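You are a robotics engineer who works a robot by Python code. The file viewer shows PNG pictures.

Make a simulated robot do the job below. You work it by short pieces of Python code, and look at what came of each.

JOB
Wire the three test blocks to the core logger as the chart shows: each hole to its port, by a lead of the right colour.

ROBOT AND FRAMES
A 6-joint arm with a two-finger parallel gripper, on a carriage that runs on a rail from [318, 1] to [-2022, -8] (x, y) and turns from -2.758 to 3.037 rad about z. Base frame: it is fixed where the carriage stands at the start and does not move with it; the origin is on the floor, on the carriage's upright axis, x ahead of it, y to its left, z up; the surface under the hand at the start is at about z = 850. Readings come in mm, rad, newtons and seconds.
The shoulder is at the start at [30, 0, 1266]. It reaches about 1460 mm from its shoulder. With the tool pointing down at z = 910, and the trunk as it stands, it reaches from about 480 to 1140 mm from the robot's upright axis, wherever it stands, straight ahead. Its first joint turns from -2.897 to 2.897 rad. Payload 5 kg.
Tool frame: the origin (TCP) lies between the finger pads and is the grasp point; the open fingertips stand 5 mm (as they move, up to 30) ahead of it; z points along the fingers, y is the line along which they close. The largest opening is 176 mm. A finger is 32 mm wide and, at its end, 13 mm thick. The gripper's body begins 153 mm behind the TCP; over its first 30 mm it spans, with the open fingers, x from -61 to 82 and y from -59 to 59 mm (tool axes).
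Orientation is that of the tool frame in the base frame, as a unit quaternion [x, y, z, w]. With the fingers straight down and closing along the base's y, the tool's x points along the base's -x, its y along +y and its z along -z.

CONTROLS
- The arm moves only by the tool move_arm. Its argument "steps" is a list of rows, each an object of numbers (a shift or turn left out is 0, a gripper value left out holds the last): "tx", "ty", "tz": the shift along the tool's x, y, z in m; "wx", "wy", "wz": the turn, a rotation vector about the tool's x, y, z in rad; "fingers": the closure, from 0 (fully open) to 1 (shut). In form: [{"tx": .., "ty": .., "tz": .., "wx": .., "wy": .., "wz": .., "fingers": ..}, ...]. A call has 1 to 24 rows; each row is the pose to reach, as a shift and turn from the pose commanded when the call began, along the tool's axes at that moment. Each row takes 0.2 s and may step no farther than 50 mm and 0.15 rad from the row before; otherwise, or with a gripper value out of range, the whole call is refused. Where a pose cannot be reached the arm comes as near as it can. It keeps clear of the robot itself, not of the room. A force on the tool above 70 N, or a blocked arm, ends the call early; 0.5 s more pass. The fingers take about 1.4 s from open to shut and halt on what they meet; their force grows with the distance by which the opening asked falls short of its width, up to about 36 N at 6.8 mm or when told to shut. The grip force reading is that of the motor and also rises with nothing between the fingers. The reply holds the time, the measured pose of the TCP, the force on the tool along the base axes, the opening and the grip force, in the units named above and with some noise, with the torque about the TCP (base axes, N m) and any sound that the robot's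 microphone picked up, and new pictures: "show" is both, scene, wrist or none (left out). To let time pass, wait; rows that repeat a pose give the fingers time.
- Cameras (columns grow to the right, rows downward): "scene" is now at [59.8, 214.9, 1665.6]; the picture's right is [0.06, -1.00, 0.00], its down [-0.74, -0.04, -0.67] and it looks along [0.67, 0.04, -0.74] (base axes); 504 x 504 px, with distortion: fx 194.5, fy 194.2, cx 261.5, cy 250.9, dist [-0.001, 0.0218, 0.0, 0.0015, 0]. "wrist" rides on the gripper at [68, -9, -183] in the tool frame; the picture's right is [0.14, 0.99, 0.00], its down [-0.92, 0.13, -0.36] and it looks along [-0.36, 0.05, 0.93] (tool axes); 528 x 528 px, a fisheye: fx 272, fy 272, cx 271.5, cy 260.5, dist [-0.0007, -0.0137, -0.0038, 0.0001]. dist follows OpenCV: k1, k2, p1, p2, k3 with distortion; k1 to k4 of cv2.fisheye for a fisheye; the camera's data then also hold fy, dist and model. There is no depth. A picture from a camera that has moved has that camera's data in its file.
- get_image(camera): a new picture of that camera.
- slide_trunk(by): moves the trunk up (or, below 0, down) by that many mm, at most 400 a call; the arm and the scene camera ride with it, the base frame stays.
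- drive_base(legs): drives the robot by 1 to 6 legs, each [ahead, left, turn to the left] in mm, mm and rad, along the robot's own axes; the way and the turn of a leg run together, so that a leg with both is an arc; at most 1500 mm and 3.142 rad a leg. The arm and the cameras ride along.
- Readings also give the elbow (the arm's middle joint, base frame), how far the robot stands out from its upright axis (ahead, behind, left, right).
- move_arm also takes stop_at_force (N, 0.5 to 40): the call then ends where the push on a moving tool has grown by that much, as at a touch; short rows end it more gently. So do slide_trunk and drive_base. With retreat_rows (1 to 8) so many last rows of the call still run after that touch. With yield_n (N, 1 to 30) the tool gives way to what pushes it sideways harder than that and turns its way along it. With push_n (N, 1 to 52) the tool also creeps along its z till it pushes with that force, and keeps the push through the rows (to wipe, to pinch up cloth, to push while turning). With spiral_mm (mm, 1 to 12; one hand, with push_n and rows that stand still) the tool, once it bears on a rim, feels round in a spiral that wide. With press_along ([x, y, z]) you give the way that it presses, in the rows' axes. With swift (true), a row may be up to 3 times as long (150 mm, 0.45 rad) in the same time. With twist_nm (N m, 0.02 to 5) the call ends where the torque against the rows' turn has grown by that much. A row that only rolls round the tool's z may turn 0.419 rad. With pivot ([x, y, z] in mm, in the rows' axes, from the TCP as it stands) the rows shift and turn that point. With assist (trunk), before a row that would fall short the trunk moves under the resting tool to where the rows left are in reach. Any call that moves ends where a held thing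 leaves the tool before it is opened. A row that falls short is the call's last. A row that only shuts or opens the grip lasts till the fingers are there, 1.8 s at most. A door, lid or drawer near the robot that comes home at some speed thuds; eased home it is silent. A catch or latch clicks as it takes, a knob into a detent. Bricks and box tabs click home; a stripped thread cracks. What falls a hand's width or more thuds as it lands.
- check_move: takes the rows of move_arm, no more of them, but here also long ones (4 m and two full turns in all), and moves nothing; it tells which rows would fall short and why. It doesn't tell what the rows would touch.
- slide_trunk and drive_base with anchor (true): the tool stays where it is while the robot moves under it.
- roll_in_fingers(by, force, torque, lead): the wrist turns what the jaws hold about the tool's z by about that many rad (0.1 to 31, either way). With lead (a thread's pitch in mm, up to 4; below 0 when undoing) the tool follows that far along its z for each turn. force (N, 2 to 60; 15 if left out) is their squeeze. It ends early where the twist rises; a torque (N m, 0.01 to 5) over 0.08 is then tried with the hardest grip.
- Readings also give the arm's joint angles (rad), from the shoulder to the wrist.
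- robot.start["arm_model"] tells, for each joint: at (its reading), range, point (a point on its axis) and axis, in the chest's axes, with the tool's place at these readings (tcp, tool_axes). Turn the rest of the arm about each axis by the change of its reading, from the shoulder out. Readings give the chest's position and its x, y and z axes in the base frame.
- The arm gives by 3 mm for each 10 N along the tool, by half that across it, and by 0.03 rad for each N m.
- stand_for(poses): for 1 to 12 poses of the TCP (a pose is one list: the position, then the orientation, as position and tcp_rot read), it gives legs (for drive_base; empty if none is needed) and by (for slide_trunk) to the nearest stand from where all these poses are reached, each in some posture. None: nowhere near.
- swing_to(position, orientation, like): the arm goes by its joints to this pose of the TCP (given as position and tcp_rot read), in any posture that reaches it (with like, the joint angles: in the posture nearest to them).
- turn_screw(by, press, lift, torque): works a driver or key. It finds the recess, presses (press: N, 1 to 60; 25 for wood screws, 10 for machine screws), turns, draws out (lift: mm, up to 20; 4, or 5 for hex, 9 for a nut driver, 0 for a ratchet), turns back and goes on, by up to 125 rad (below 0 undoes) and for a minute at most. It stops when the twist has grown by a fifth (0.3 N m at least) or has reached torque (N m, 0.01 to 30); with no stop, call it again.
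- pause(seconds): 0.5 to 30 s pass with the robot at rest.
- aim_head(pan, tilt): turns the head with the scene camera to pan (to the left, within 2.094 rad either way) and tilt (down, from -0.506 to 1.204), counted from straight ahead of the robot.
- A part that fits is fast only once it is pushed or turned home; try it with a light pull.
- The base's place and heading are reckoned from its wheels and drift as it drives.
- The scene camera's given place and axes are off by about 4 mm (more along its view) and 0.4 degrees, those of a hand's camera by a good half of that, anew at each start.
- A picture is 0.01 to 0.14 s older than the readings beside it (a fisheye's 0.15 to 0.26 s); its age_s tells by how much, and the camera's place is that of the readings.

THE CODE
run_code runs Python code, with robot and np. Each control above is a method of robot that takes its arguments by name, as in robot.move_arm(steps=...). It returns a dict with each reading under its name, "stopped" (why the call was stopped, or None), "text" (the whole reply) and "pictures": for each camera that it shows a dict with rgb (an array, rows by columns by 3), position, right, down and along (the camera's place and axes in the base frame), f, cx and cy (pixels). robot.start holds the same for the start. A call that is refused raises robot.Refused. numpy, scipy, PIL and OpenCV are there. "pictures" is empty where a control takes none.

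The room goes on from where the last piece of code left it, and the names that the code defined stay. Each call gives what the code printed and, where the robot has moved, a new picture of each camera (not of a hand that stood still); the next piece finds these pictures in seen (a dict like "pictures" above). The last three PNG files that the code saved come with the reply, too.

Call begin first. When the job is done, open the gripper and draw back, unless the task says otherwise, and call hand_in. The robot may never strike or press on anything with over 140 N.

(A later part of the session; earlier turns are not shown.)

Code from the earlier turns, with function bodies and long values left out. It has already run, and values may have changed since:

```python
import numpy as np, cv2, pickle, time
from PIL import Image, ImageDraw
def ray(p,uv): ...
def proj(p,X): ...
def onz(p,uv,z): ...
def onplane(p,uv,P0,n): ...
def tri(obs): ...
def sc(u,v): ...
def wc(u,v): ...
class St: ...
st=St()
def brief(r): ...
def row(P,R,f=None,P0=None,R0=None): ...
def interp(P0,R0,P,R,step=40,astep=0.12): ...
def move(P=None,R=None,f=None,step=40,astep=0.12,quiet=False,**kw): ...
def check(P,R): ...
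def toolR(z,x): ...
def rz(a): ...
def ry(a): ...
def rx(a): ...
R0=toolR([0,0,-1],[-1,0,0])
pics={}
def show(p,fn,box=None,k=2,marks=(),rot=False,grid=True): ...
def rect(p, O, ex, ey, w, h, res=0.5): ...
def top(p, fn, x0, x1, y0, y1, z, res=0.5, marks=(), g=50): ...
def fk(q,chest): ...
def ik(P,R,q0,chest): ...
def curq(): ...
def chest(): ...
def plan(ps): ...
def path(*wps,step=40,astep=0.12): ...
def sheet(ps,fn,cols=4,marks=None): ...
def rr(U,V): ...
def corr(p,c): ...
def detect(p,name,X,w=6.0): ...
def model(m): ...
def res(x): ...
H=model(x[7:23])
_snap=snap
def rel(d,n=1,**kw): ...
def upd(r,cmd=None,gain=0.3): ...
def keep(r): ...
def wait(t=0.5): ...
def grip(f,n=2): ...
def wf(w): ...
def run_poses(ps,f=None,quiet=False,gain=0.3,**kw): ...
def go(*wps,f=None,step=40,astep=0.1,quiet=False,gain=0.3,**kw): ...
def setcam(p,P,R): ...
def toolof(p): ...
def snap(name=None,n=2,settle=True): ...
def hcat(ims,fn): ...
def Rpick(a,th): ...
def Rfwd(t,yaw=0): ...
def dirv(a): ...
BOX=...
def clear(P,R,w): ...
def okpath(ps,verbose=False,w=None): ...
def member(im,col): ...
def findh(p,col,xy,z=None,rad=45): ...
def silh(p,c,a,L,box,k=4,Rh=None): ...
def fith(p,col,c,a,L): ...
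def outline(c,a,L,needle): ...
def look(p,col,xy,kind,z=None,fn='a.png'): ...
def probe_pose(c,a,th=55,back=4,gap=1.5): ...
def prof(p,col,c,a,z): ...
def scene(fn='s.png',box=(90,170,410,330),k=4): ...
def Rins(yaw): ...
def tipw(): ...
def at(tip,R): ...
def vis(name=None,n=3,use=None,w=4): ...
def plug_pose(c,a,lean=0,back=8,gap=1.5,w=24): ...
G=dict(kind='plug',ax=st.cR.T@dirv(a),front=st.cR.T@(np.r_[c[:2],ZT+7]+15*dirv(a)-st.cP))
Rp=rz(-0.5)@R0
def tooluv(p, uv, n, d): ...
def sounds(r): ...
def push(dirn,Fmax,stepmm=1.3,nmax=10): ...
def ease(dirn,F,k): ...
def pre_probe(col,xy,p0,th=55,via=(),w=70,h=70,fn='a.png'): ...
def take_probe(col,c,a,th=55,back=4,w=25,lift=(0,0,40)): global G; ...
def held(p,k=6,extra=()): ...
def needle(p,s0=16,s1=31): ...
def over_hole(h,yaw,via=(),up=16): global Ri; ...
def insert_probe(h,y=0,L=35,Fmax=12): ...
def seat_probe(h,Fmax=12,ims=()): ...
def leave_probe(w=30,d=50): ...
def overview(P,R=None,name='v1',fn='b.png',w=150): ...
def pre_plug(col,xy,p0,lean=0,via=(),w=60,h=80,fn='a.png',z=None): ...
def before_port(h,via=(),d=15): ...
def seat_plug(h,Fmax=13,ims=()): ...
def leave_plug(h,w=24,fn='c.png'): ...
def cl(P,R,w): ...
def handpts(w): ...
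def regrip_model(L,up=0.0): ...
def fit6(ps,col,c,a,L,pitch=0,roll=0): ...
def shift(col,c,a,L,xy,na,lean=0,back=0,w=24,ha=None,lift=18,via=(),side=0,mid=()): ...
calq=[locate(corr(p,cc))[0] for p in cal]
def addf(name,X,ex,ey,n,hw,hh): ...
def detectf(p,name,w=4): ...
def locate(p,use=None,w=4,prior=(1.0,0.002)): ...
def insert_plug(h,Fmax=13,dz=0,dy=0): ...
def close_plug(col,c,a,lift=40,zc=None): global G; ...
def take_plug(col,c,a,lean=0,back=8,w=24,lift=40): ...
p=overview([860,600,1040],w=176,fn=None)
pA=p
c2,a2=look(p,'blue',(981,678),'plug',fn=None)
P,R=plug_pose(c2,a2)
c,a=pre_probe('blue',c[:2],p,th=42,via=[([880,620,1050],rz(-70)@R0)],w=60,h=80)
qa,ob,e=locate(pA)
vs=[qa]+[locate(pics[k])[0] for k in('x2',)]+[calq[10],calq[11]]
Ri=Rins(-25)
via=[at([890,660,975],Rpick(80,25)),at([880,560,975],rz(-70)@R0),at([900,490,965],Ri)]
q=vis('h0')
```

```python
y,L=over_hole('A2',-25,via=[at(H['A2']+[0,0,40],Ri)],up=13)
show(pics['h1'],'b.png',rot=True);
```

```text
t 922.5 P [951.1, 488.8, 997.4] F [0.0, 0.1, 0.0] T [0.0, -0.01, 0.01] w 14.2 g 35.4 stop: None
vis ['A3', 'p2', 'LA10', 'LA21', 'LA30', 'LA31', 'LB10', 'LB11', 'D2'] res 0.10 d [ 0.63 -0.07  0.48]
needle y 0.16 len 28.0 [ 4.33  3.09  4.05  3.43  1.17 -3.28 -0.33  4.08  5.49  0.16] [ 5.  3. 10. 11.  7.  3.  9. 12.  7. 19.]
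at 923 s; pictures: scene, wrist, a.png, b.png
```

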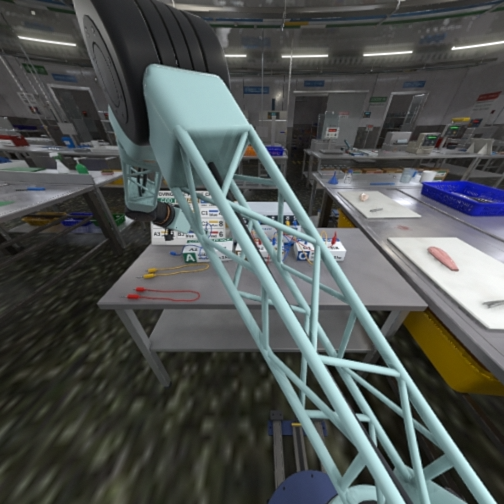

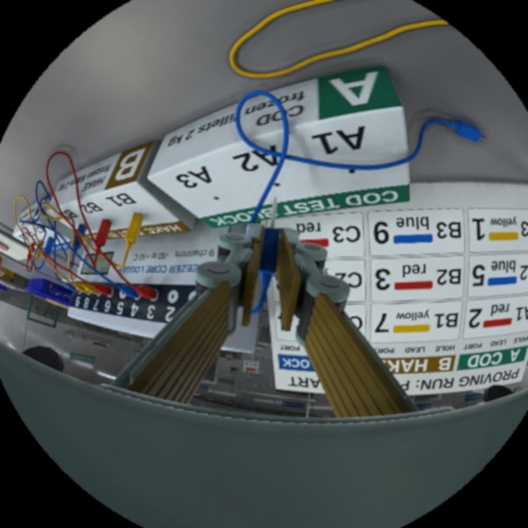

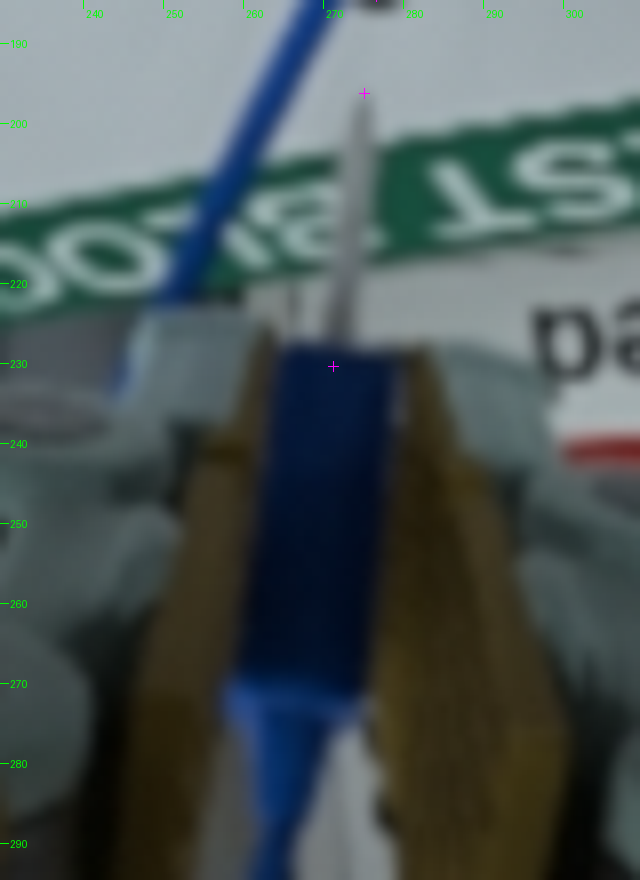

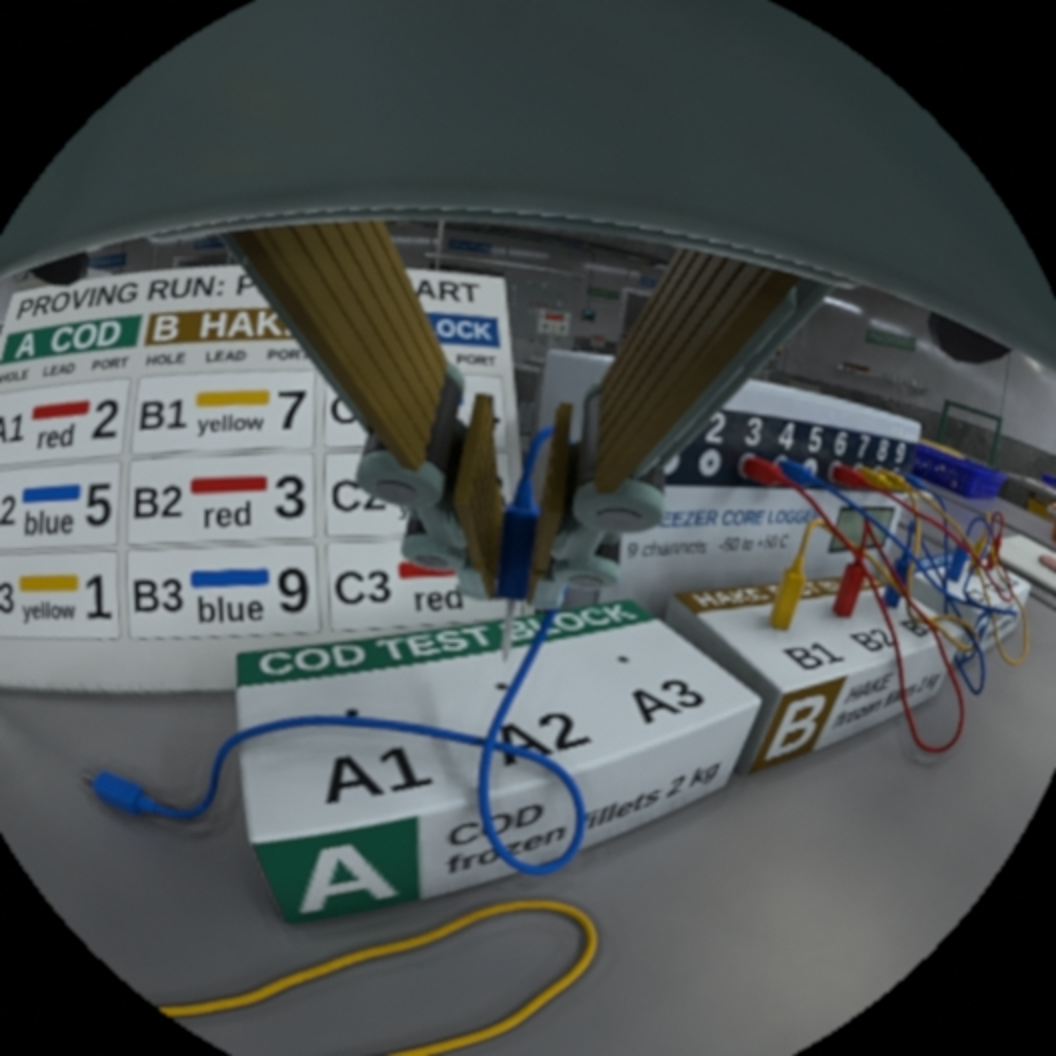

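```python
_held=held
def held(p,k=6,extra=()):
    P,R=toolof(p); box=(230,175,310,295) if G['kind']=='probe' else (225,215,305,325)
    return show(p,None,box=box,k=k,marks=[proj(p,P+R@G['tip']),proj(p,P+R@G['front'])]+[proj(p,x) for x in extra])
def leave_probe(w=22):
    grip(wf(w),2); R=st.cR; upd(wait(0.5))
    go((st.cP-R[:,2]*70,R),step=5,stop_at_force=3.5)
    p=snap('r2',2); show(p,'c.png',rot=True)
insert_probe('A2',0.1,34.8)
leave_probe()
```

```text
vis ['A3', 'p2', 'LA10', 'LA21', 'LA30', 'LA31', 'LB10', 'LB11'] res 0.09 d [-0.88  0.56  1.02]
tip-hole [-0.82  0.68  8.01]
vis ['A3', 'p2', 'LA10', 'LA21', 'LA30', 'LA31'] res 0.09 d [-0.1  -0.34 -0.34]
tip-hole [-0.08 -0.21 -8.35] [0.1, 0.2, 0.1]
  push 1.3 [-1.3 -0.5  6.9] [951.4, 489.5, 951.7] []
  push 2.6 [-2.1 -0.5  6.5] [950.9, 489.3, 951.3] ['heard: snap']
  push 3.9 [ 1.8 -0.1  7.5] [951.3, 489.7, 949.1] []
  push 5.2 [-1.8 -1.2  8.6] [951.4, 489.7, 949.1] []
  push 6.5 [ 0.7 -1.5 13.6] [951.1, 489.8, 948.9] []
seated tip-hole [ -0.15  -0.29 -35.  ] 4
  eased [-1.2, -0.5, 6.8] []
t 943.3 P [904.7, 510.4, 992.5] F [-0.2, -0.5, -0.5] T [-0.01, -0.05, 0.01] w 21.8 g 0.0 stop: None
at 944 s; pictures: scene, wrist, a.png, c.png
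```

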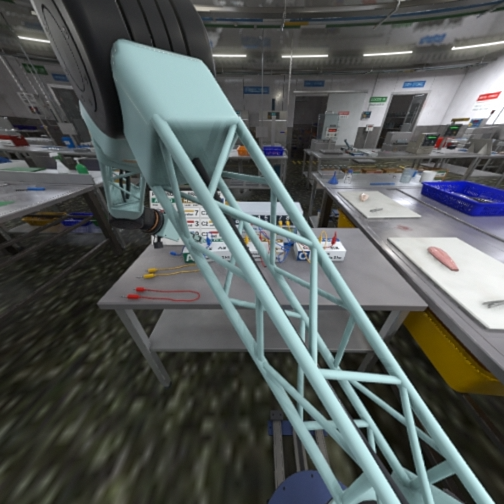

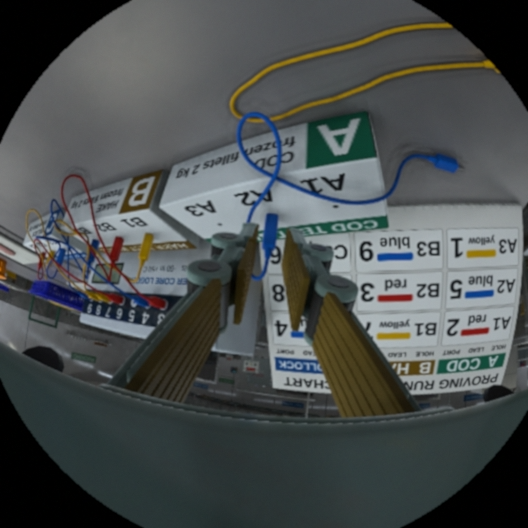

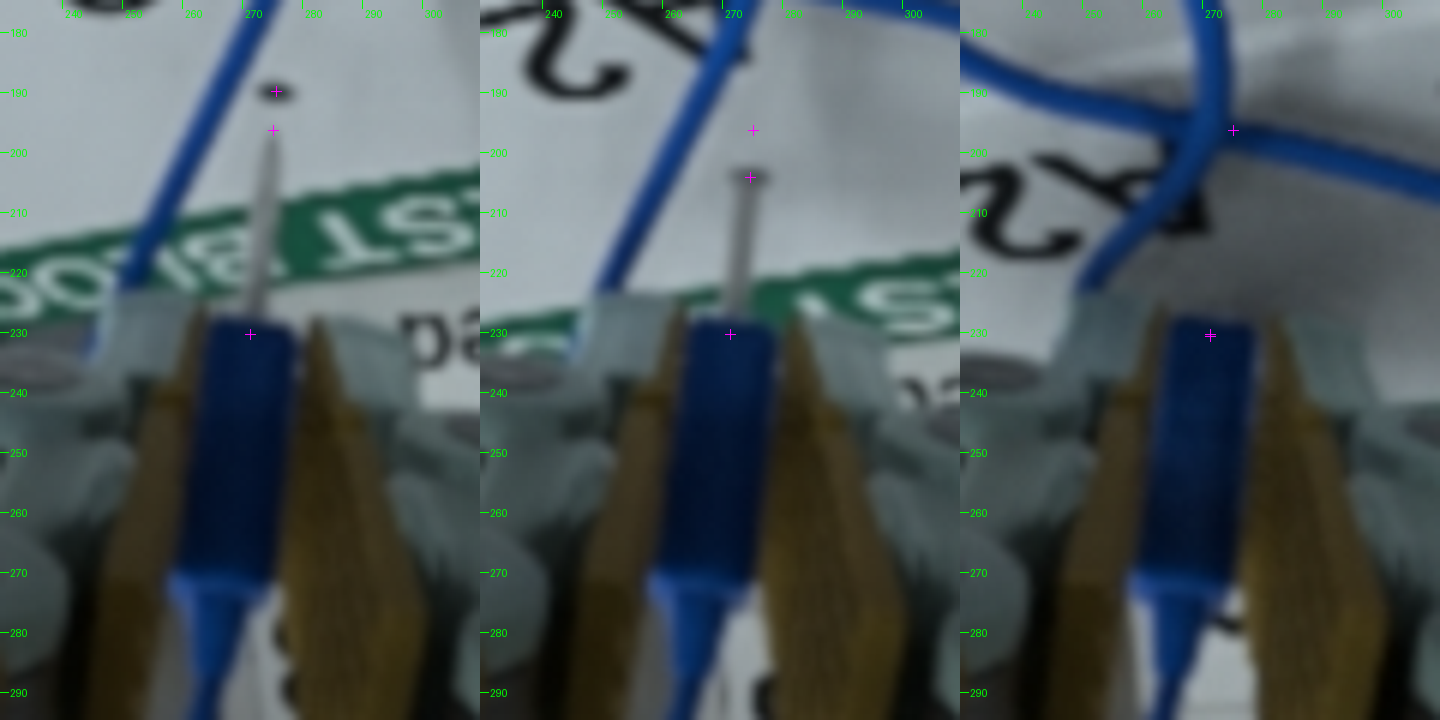

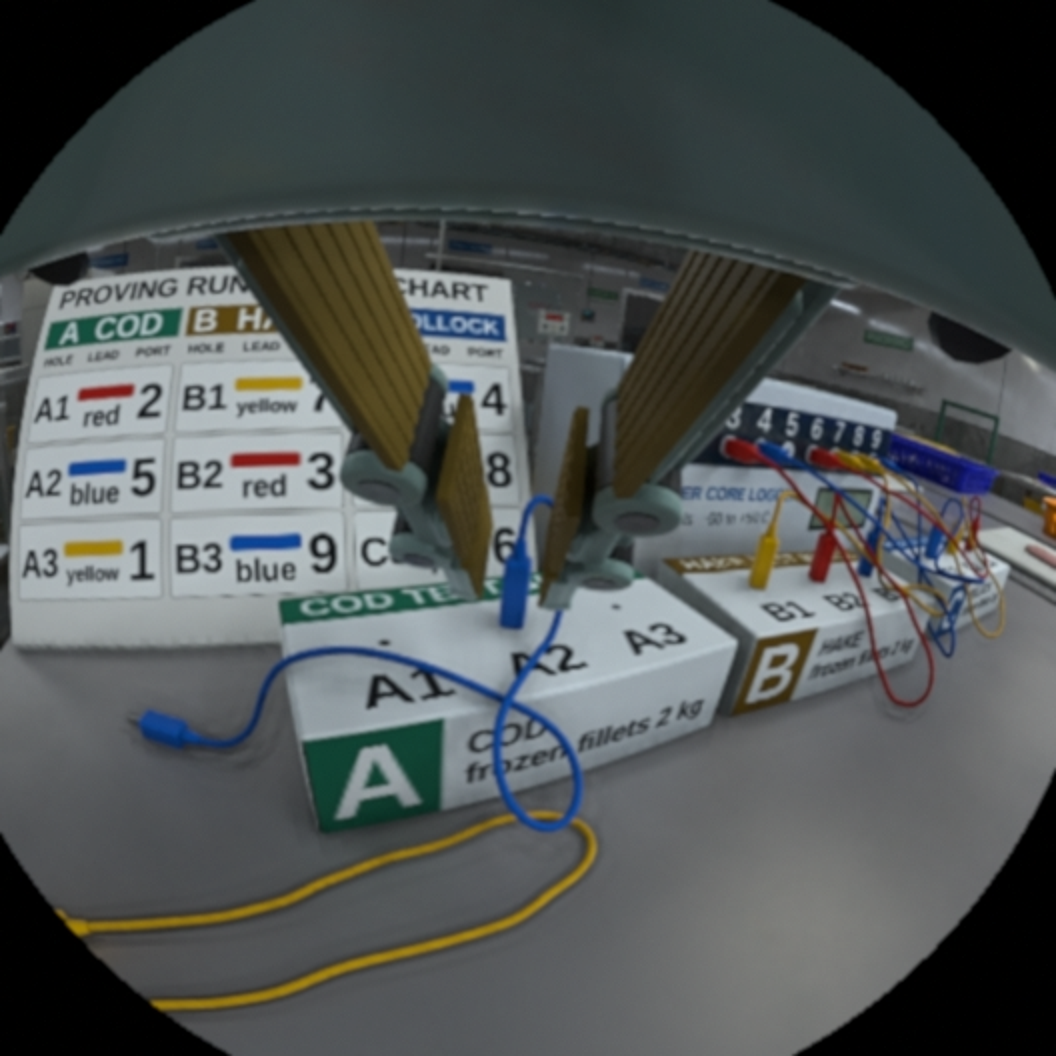

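```python
go((st.cP+[-30,20,60],None),quiet=True)
go(([860,590,1050],R0))
r=robot.slide_trunk(by=130,anchor=True); upd(r); brief(r); print(r['chest position'])
grip(wf(150))
p=vis('v1'); top(p,'b.png',780,1100,380,800,857,res=0.5)
c,a=pre_plug('blue',(980,677),p,via=[([930,640,1020],rz(70)@R0)],w=50,h=75)
q,ob,e=locate(pics['g1']); print([o[0] for o in ob],toolof(q)[0]-st.cP)
x=fit6([p,q,locate(pics['r2'])[0]],'blue',c,a,30)
```

```text
t 947.3 P [858.5, 591.3, 1048.2] F [1.4, -0.5, 0.5] T [0.01, 0.01, -0.01] w 21.8 g 0.1 stop: None
t 949.9 P [859.9, 589.8, 1046.5] F [-0.4, 0.3, 0.2] T [-0.02, 0.05, 0.0] w 21.8 g 0.0 stop: None
[60.9, -1.3, 1170.0]
vis rejected
vis ['A1'] res 0.00 d [0.83 0.59 0.37]
handle [975.94 674.9  856.7 ] 65.2 len 38.6 -> fit [975.76 674.97 856.7 ] 67.1 err 0.118
clear {'A': 32.6, 'table': 1.9}
t 957.6 P [971.9, 667.2, 955.3] F [0.2, -0.4, -1.3] T [-0.03, 0.02, -0.02] w 50.1 g 0.1 stop: None
handle [976.75 676.83 856.7 ] 68.3 len 35.6 -> fit [976.67 676.24 856.7 ] 68.0 err 0.133
['A1'] [ 0.6  -0.44  0.1 ]
fit6 [977.53 676.54 854.99  67.85  -0.03  -5.18] err 0.151 (pitch + = nose down)
at 958 s; pictures: scene, wrist, b.png, a.png
```

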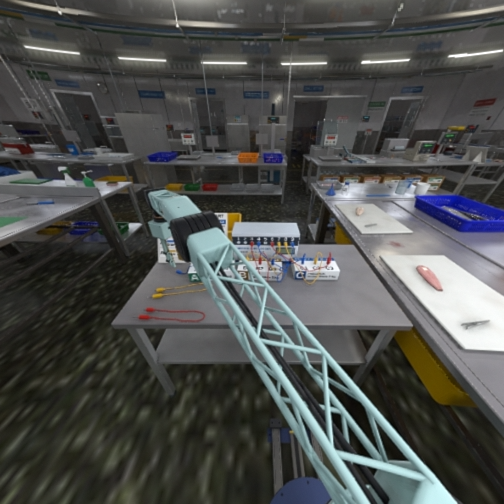

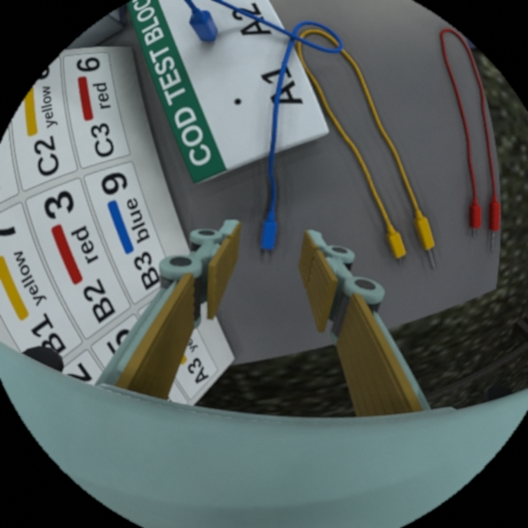

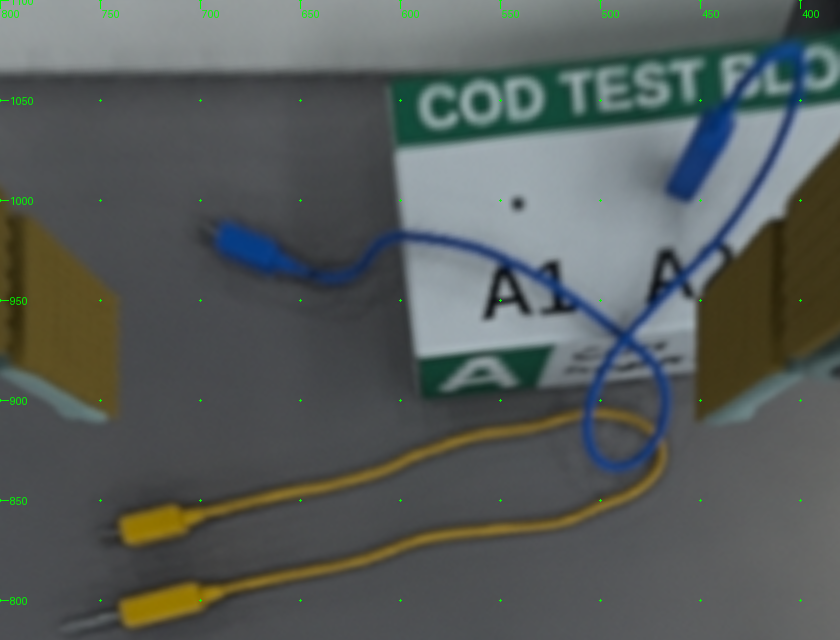

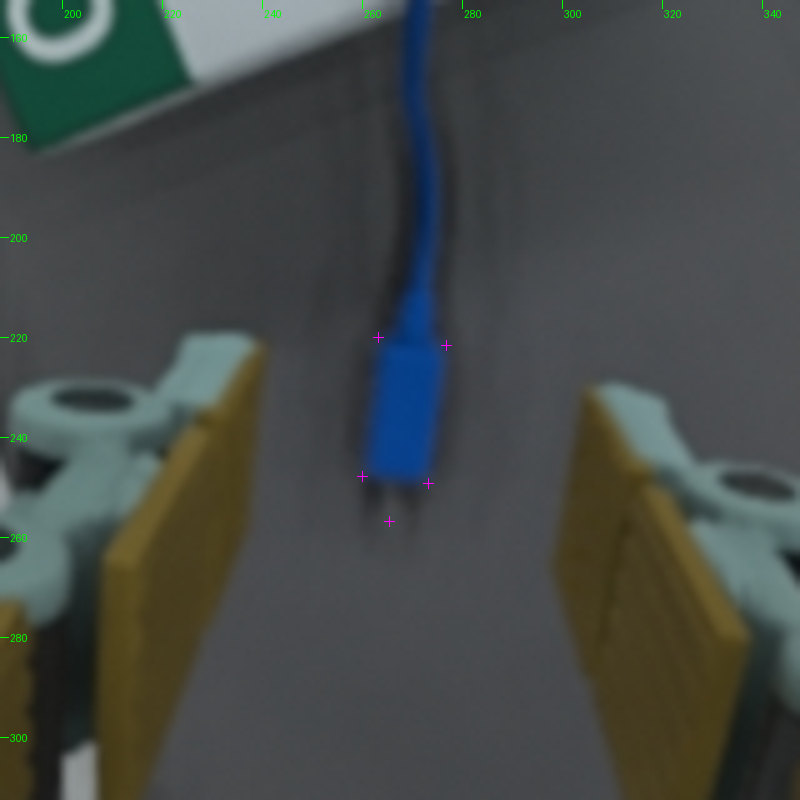

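```python
BOX['chart']=([1180,600,1000],[100,190,150],0)
take_plug('blue',c,a,lift=55)
go(at([930,660,970],rz(70)@R0),at([850,560,1020],rz(50)@R0),step=15)
go(at([850,420,1040],rz(10)@R0),step=10,astep=0.05,stop_at_force=4)
p=snap('h0'); show(p,'a.png',rot=True)
def scene(fn='s.png',box=(100,195,420,345),k=4):
    p=_snap(None,'scene',2); show(p,fn,box=box,k=k,grid=False); return p
scene();
```

```text
vis rejected
vis ['A1'] res 0.00 d [-0.11  0.87 -0.23]
refit [976.92 675.04 856.7 ] 67.85360261899508 0.14038029795521
t 963.9 P [973.9, 668.2, 880.3] F [0.2, -0.1, 0.3] T [-0.02, 0.02, 0.0] w 24.0 g 0.1 stop: None
vis rejected
vis ['A1'] res 0.00 d [ 0.55  1.05 -0.2 ]
z 879.0
t 965.6 P [973.9, 668.3, 880.0] F [-1.1, -1.2, -0.3] T [0.0, -0.01, 0.0] w 13.9 g 36.0 stop: None
[-22.7    0.42  22.3 ]
t 967.8 P [974.6, 668.7, 935.6] F [-0.3, 0.0, -0.3] T [-0.01, -0.01, 0.01] w 13.9 g 35.3 stop: None
t 972.1 P [824.5, 530.2, 1041.4] F [0.1, 0.5, 0.3] T [-0.05, 0.03, 0.01] w 13.9 g 35.7 stop: None
t 977.5 P [812.4, 413.0, 1063.8] F [0.2, -0.1, -1.2] T [0.0, 0.0, -0.01] w 13.9 g 35.2 stop: None
at 978 s; pictures: scene, wrist, b.png, a.png, s.png
```

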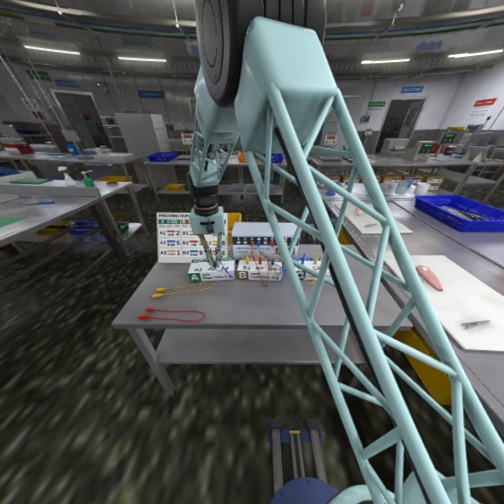

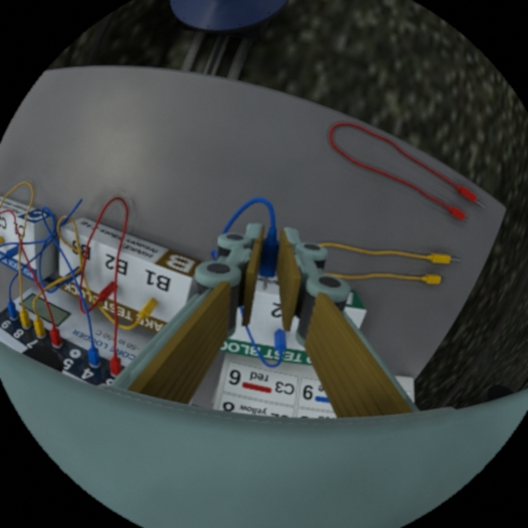

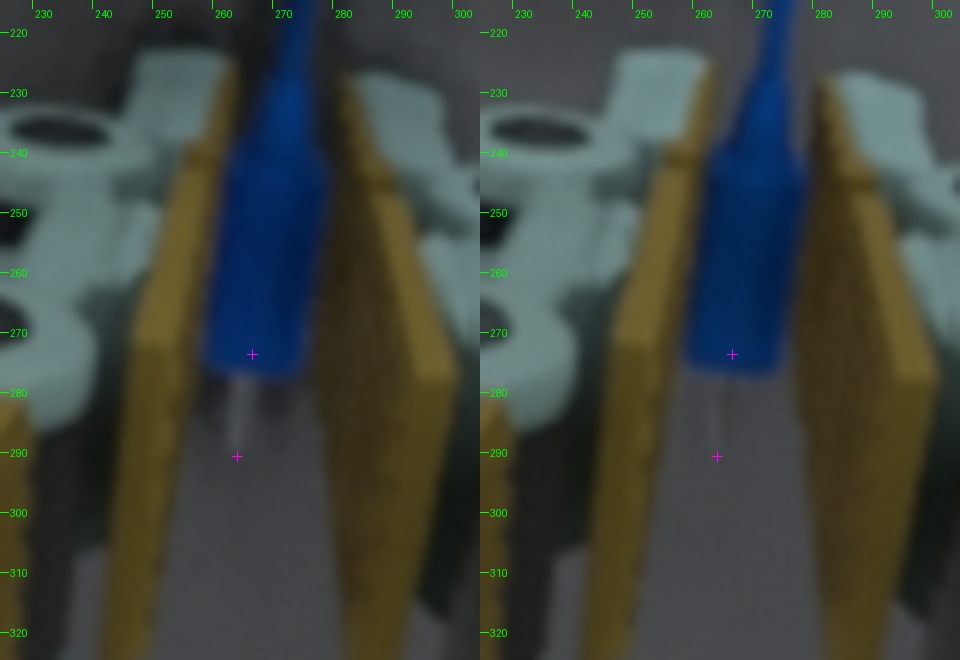

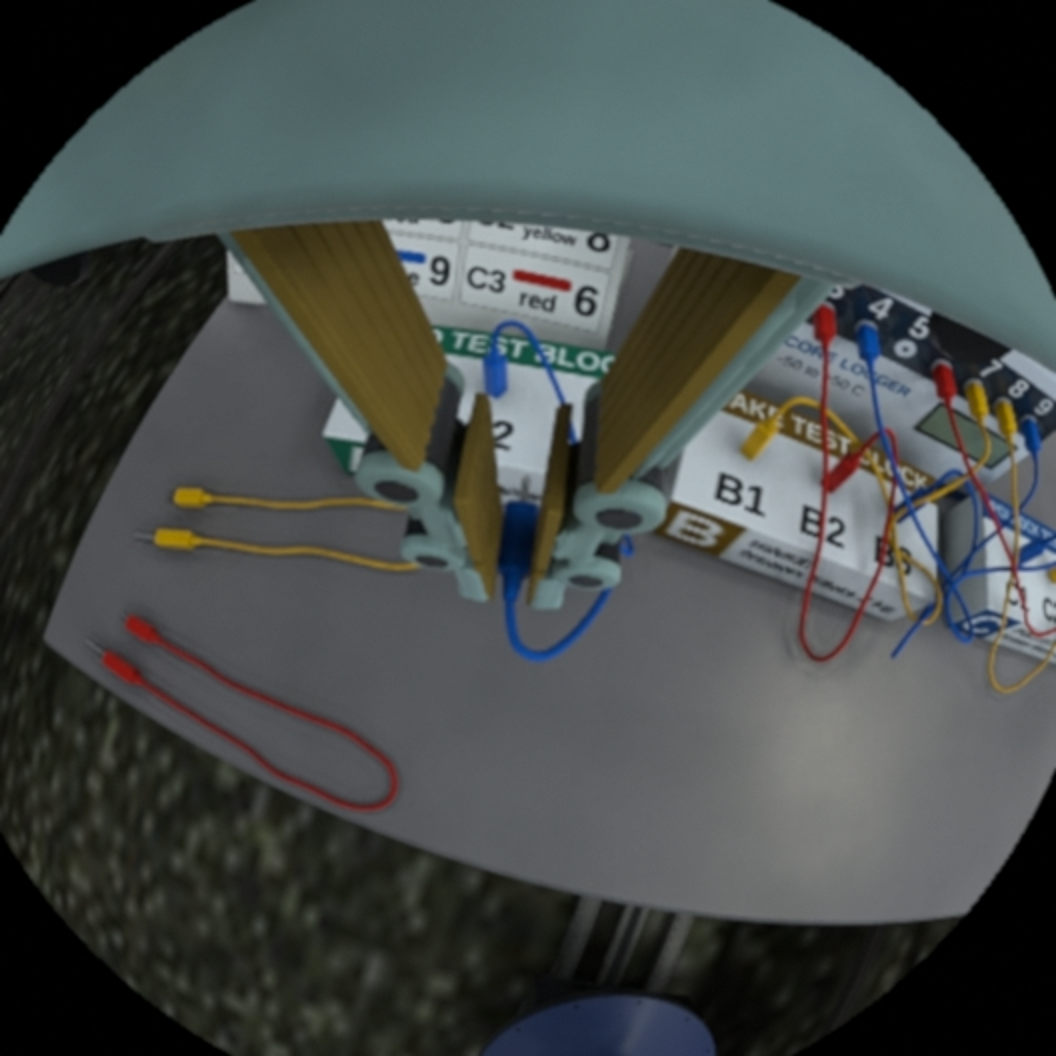

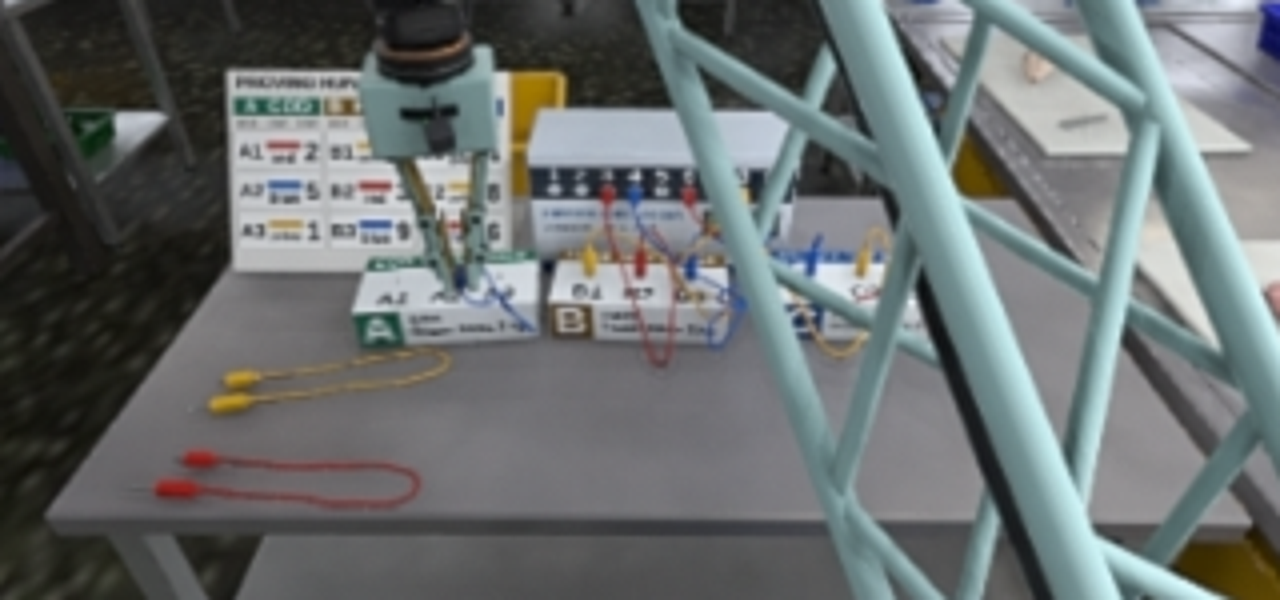

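```python
go(at([900,290,1045],rz(-30)@R0),at([985,190,1045],rz(-15)@R0),step=8,astep=0.05,stop_at_force=3.5)
scene('b.png')
go(at([1054,185.5,1035],Rp),step=8,astep=0.05,stop_at_force=3.5)
go(at(H['p5']+[-15,0,0],Rp),step=5,stop_at_force=3.5)
brief(wait(1))
before_port('p5')
scene();
```

```text
t 989.0 P [947.5, 200.0, 1067.6] F [-0.4, -0.5, 0.9] T [0.1, -0.02, 0.02] w 13.9 g 35.9 stop: None
t 992.2 P [1015.7, 187.4, 1056.7] F [0.5, -0.7, -1.2] T [-0.05, 0.08, 0.0] w 13.9 g 35.9 stop: None
t 994.3 P [1017.6, 186.5, 1021.5] F [0.7, -0.2, -0.2] T [0.02, 0.02, 0.01] w 13.9 g 35.4 stop: None
t 995.3 P [1017.8, 186.5, 1021.1] F [1.1, -0.8, -0.7] T [0.04, -0.01, 0.0] w 13.9 g 35.7 stop: None
t 995.9 P [1018.8, 185.3, 1021.6] F [0.0, 0.2, -0.1] T [0.07, -0.01, -0.01] w 13.9 g 35.7 stop: None
vis ['A3', 'p1', 'p2', 'LB11', 'LB20', 'LB21', 'D1', 'D2', 'D5', 'D8', 'D9'] res 0.07 d [ 0.35 -0.55 -0.08]
tip-port [-14.44  -0.68  -0.07]
at 996 s; pictures: scene, wrist, b.png, a.png, s.png
```

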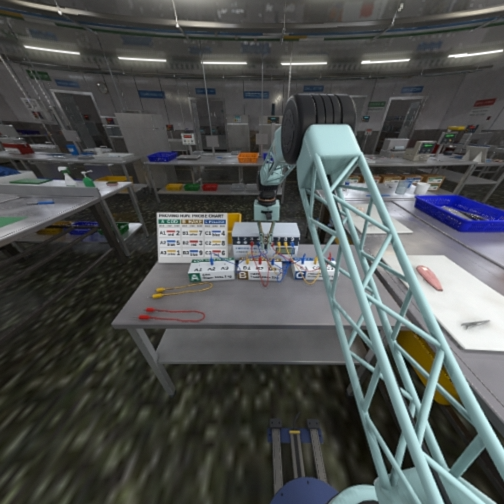

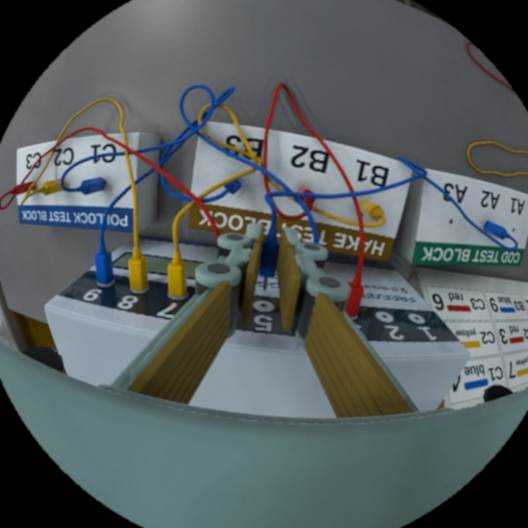

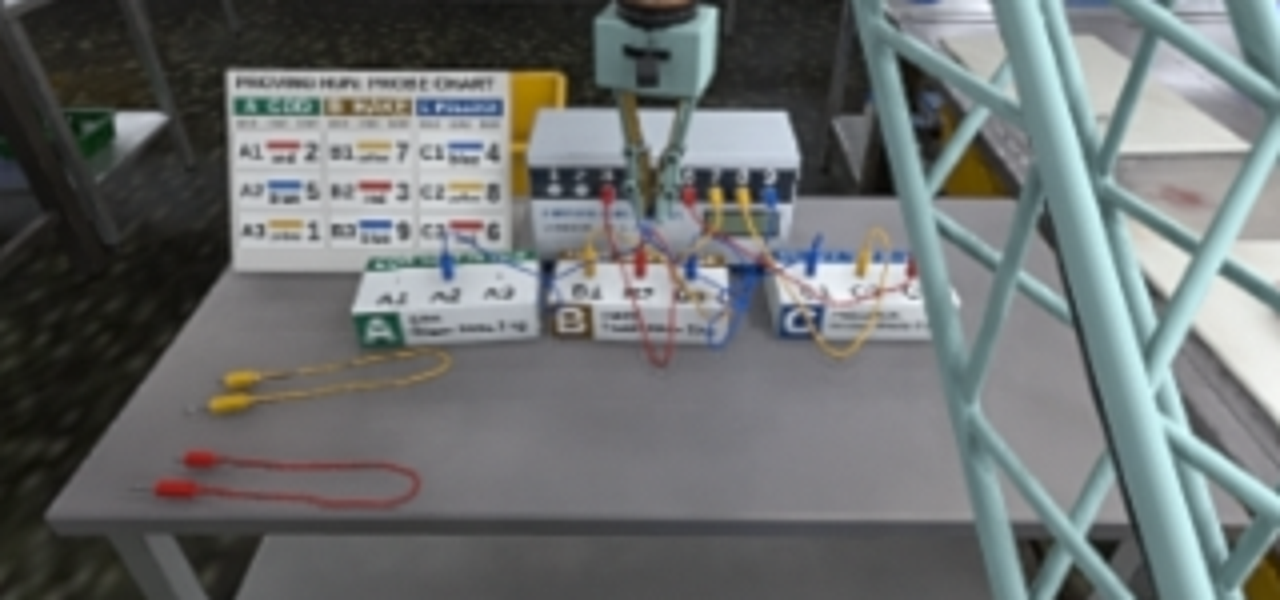

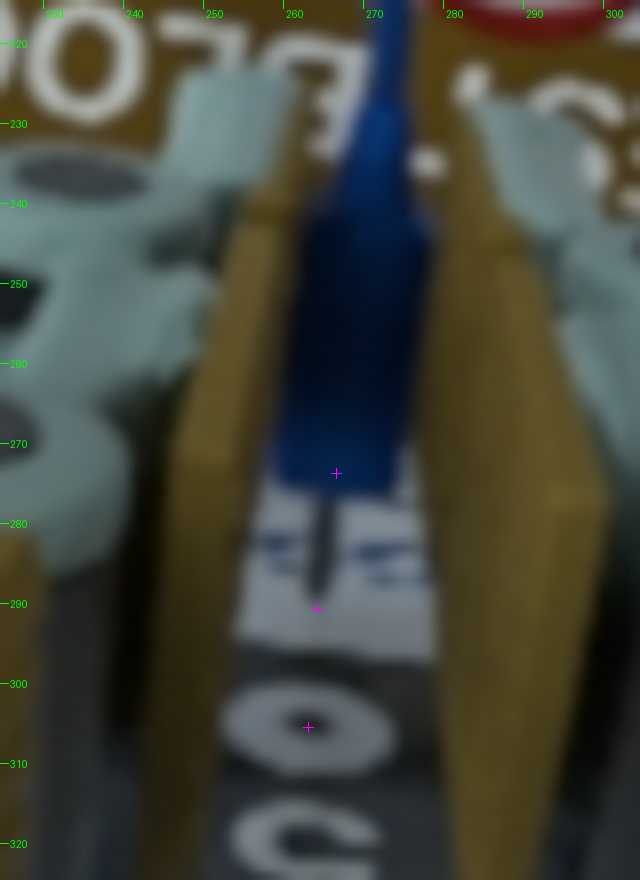

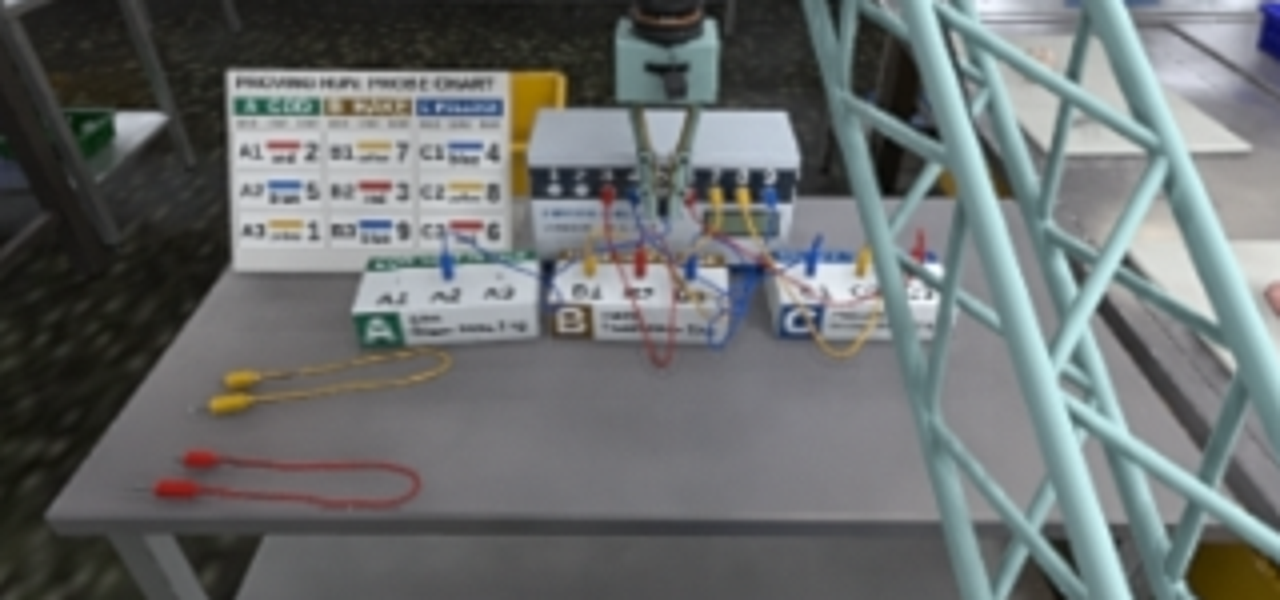

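```python
insert_plug('p5',dz=0.4)
leave_plug('p5',w=22)
go(([920,330,1120],R0))
p=overview([880,430,1080],w=176)
```

```text
vis ['A3', 'p1', 'p2', 'LB11', 'LB20', 'LB21', 'D1', 'D2', 'D5', 'D7', 'D8', 'D9'] res 0.08 d [-0.15 -0.37 -0.19]
tip-port [-5.15 -0.17  0.22]
vis ['A3', 'p1', 'p2', 'LA30', 'LB20', 'LB21', 'D2', 'D3', 'D7', 'D8'] res 0.12 d [-0.69  0.31  0.27]
tip-port [6.3  0.21 0.66] [-2.9  0.4  1.6]
[]
  push 1.3 [-7.4  0.3  1.9] [1045.0, 185.9, 1024.0] []
  push 2.6 [-8.   0.1  2.3] [1046.3, 185.3, 1022.6] ['heard: snap']
  push 3.9 [-10.8  -0.3   3.6] [1047.1, 186.9, 1022.5] []
  push 5.2 [-14.4  -0.5   3.2] [1047.1, 186.9, 1022.5] []
seated tip-port [14.33  0.14  0.55] 10 by reading [13.98  1.5   0.91]
  eased [-6.6, -1.0, 3.7] []
vis ['A3', 'p1', 'p2', 'LB10', 'LB20', 'LB21'] res 0.10 d [ 1.39 -1.81 -0.1 ]
t 1016.8 P [921.6, 331.0, 1121.5] F [-1.1, -0.7, 0.0] T [-0.01, 0.01, 0.0] w 21.6 g 0.0 stop: None
at 1020 s; pictures: scene, wrist, a.png, c.png, b.png
```

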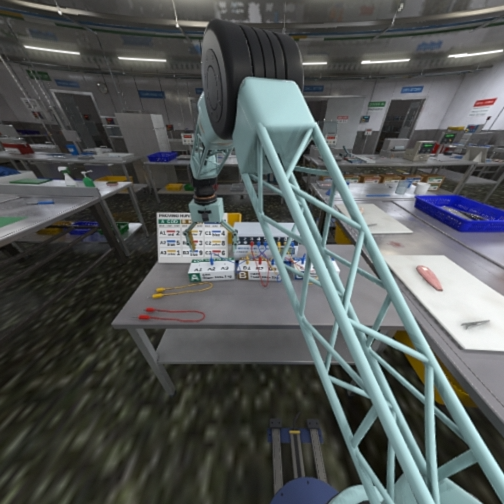

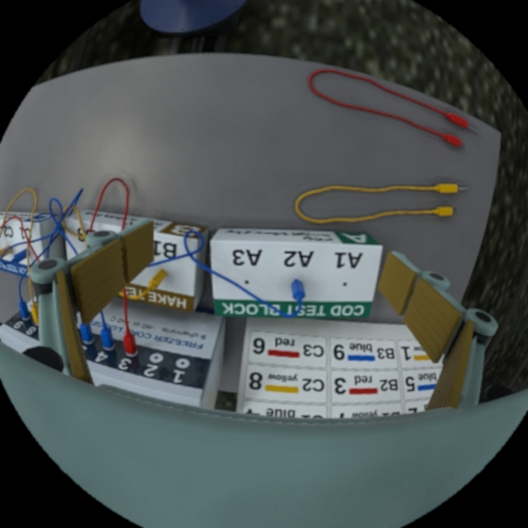

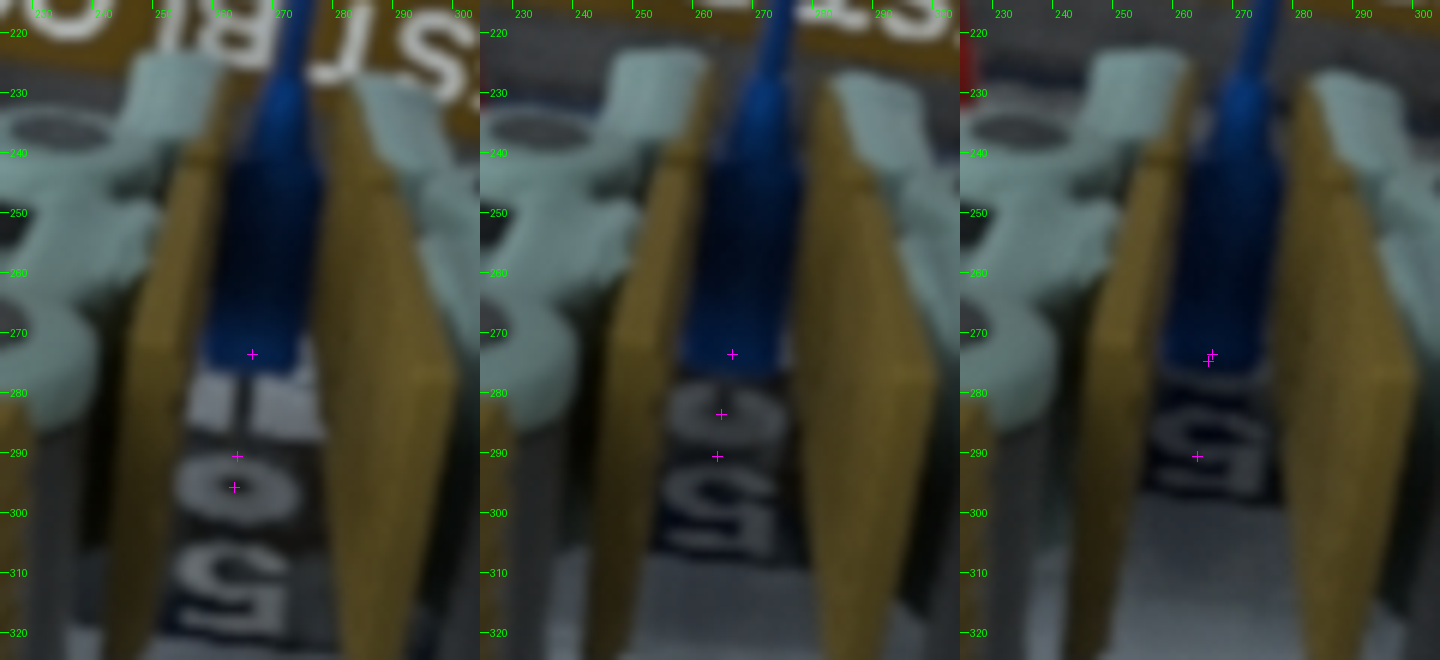

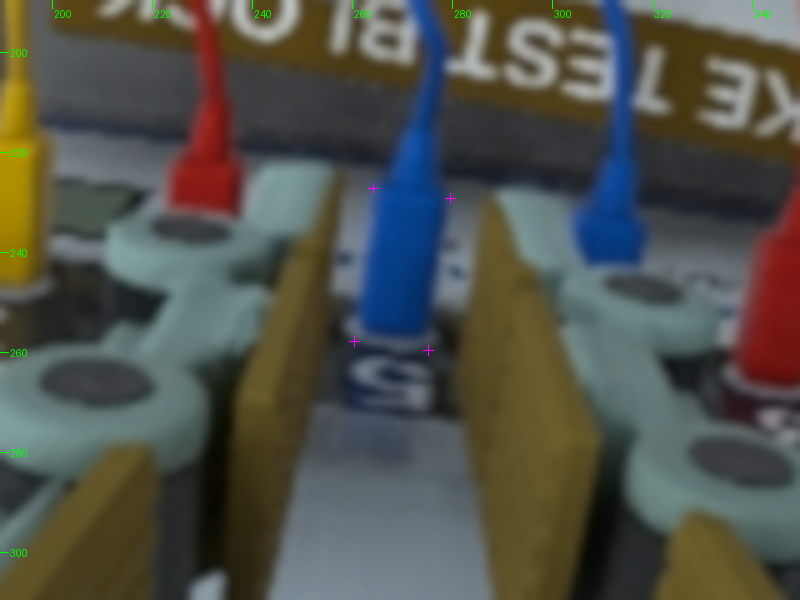

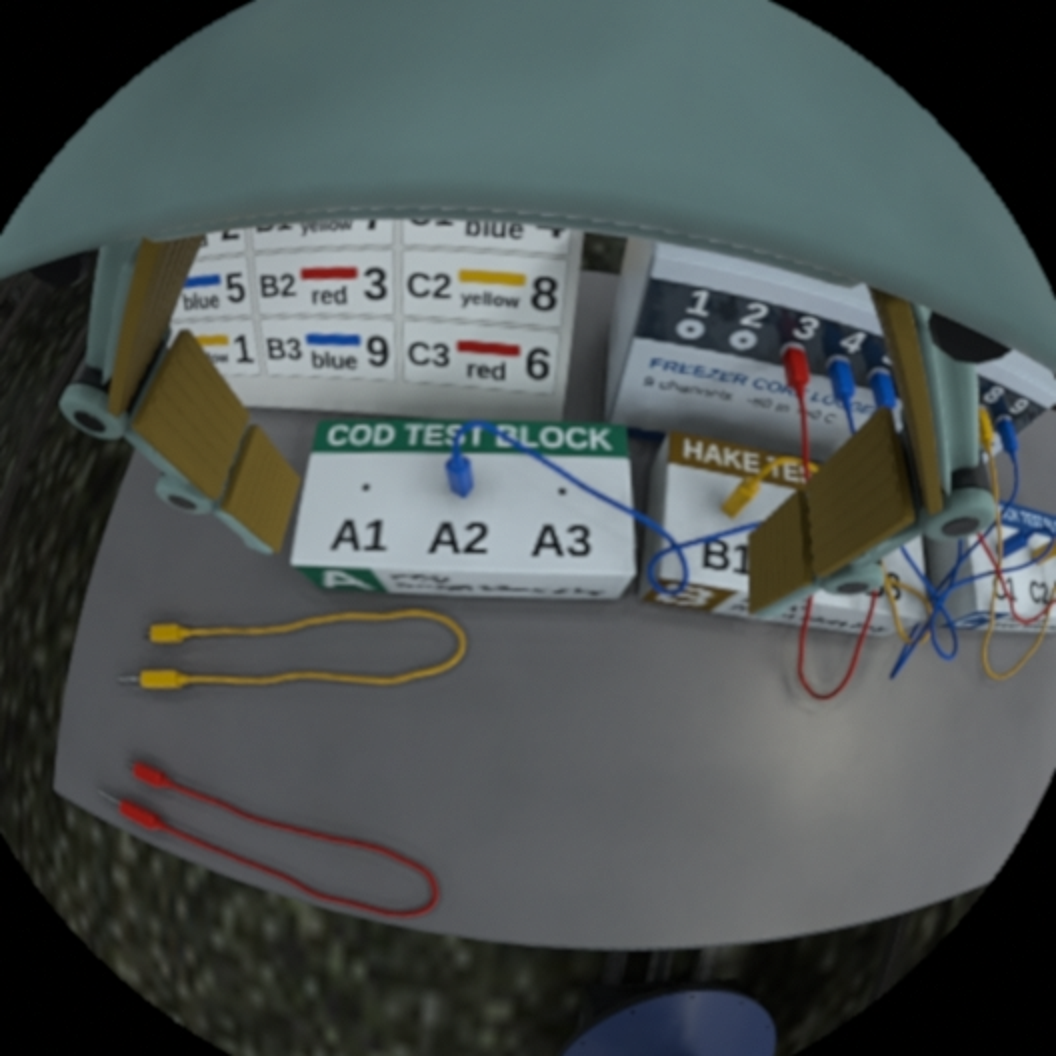

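```python
p=overview([800,650,1030],fn=None,w=120)
c,a=pre_probe('yellow',(798,718),p,via=[([790,680,1040],rz(-60)@R0)],w=60,fn='c.png')
take_probe('yellow',c,a,lift=(0,0,50))
Image.open('a.png').save('b.png')
Ri=Rins(-10)
via=[at([810,640,960],Rpick(95,28)),at([840,500,960],rz(-55)@R0),at([885,420,945],Ri),at([940,410,926],Ri)]
okpath(path(*via,astep=0.07),True)
go(*via,step=20,astep=0.07)
q=vis('h0'); show(q,'a.png',rot=True)
```

```text
handle [798.23 717.48 856.7 ] 102.9 len 48.9 -> fit [797.95 718.03 856.7 ] 103.6 err 0.119
clear {'A': 9.2, 'table': 1.8}
t 1029.7 P [802.4, 700.6, 952.9] F [0.6, 0.0, 0.1] T [-0.03, 0.0, -0.01] w 59.9 g 0.0 stop: None
handle [797.25 717.72 856.7 ] 104.3 len 48.5 -> fit [797.38 716.77 856.7 ] 104.5 err 0.147
refit [796.85 717.42 856.7 ] 104.60522181680302 0.14521243891992128
t 1035.2 P [801.7, 702.2, 882.0] F [0.1, -0.3, -1.6] T [0.03, 0.02, -0.03] w 25.0 g 0.1 stop: None
t 1036.4 P [801.7, 702.2, 882.4] F [-0.1, -0.2, 0.1] T [0.0, -0.02, 0.01] w 14.2 g 35.8 stop: None
{'kind': 'probe', 'col': 'yellow', 'ax': array([0.57, 0.  , 0.82]), 'front': array([ 2.11,  0.  , 44.42]), 'tip': array([22.18,  0.  , 73.09])}
t 1038.4 P [800.1, 702.5, 931.9] F [-0.3, 0.0, -0.3] T [-0.03, 0.02, 0.0] w 14.2 g 35.4 stop: None
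plan: err 0.0000 jump 0.15 min|q6| 0.45 end [-0.61  0.73  0.    1.78 -1.2   0.45  1.85] {}
t 1047.2 P [916.4, 415.7, 998.1] F [0.8, 0.1, 1.1] T [0.02, 0.05, 0.03] w 14.2 g 36.2 stop: None
vis ['A1', 'LA10', 'LA21', 'LA30', 'LA31', 'LB10', 'LB11', 'LB20', 'D4'] res 0.08 d [-0.07 -0.42 -0.78]
at 1048 s; pictures: scene, wrist, c.png, b.png, a.png
```

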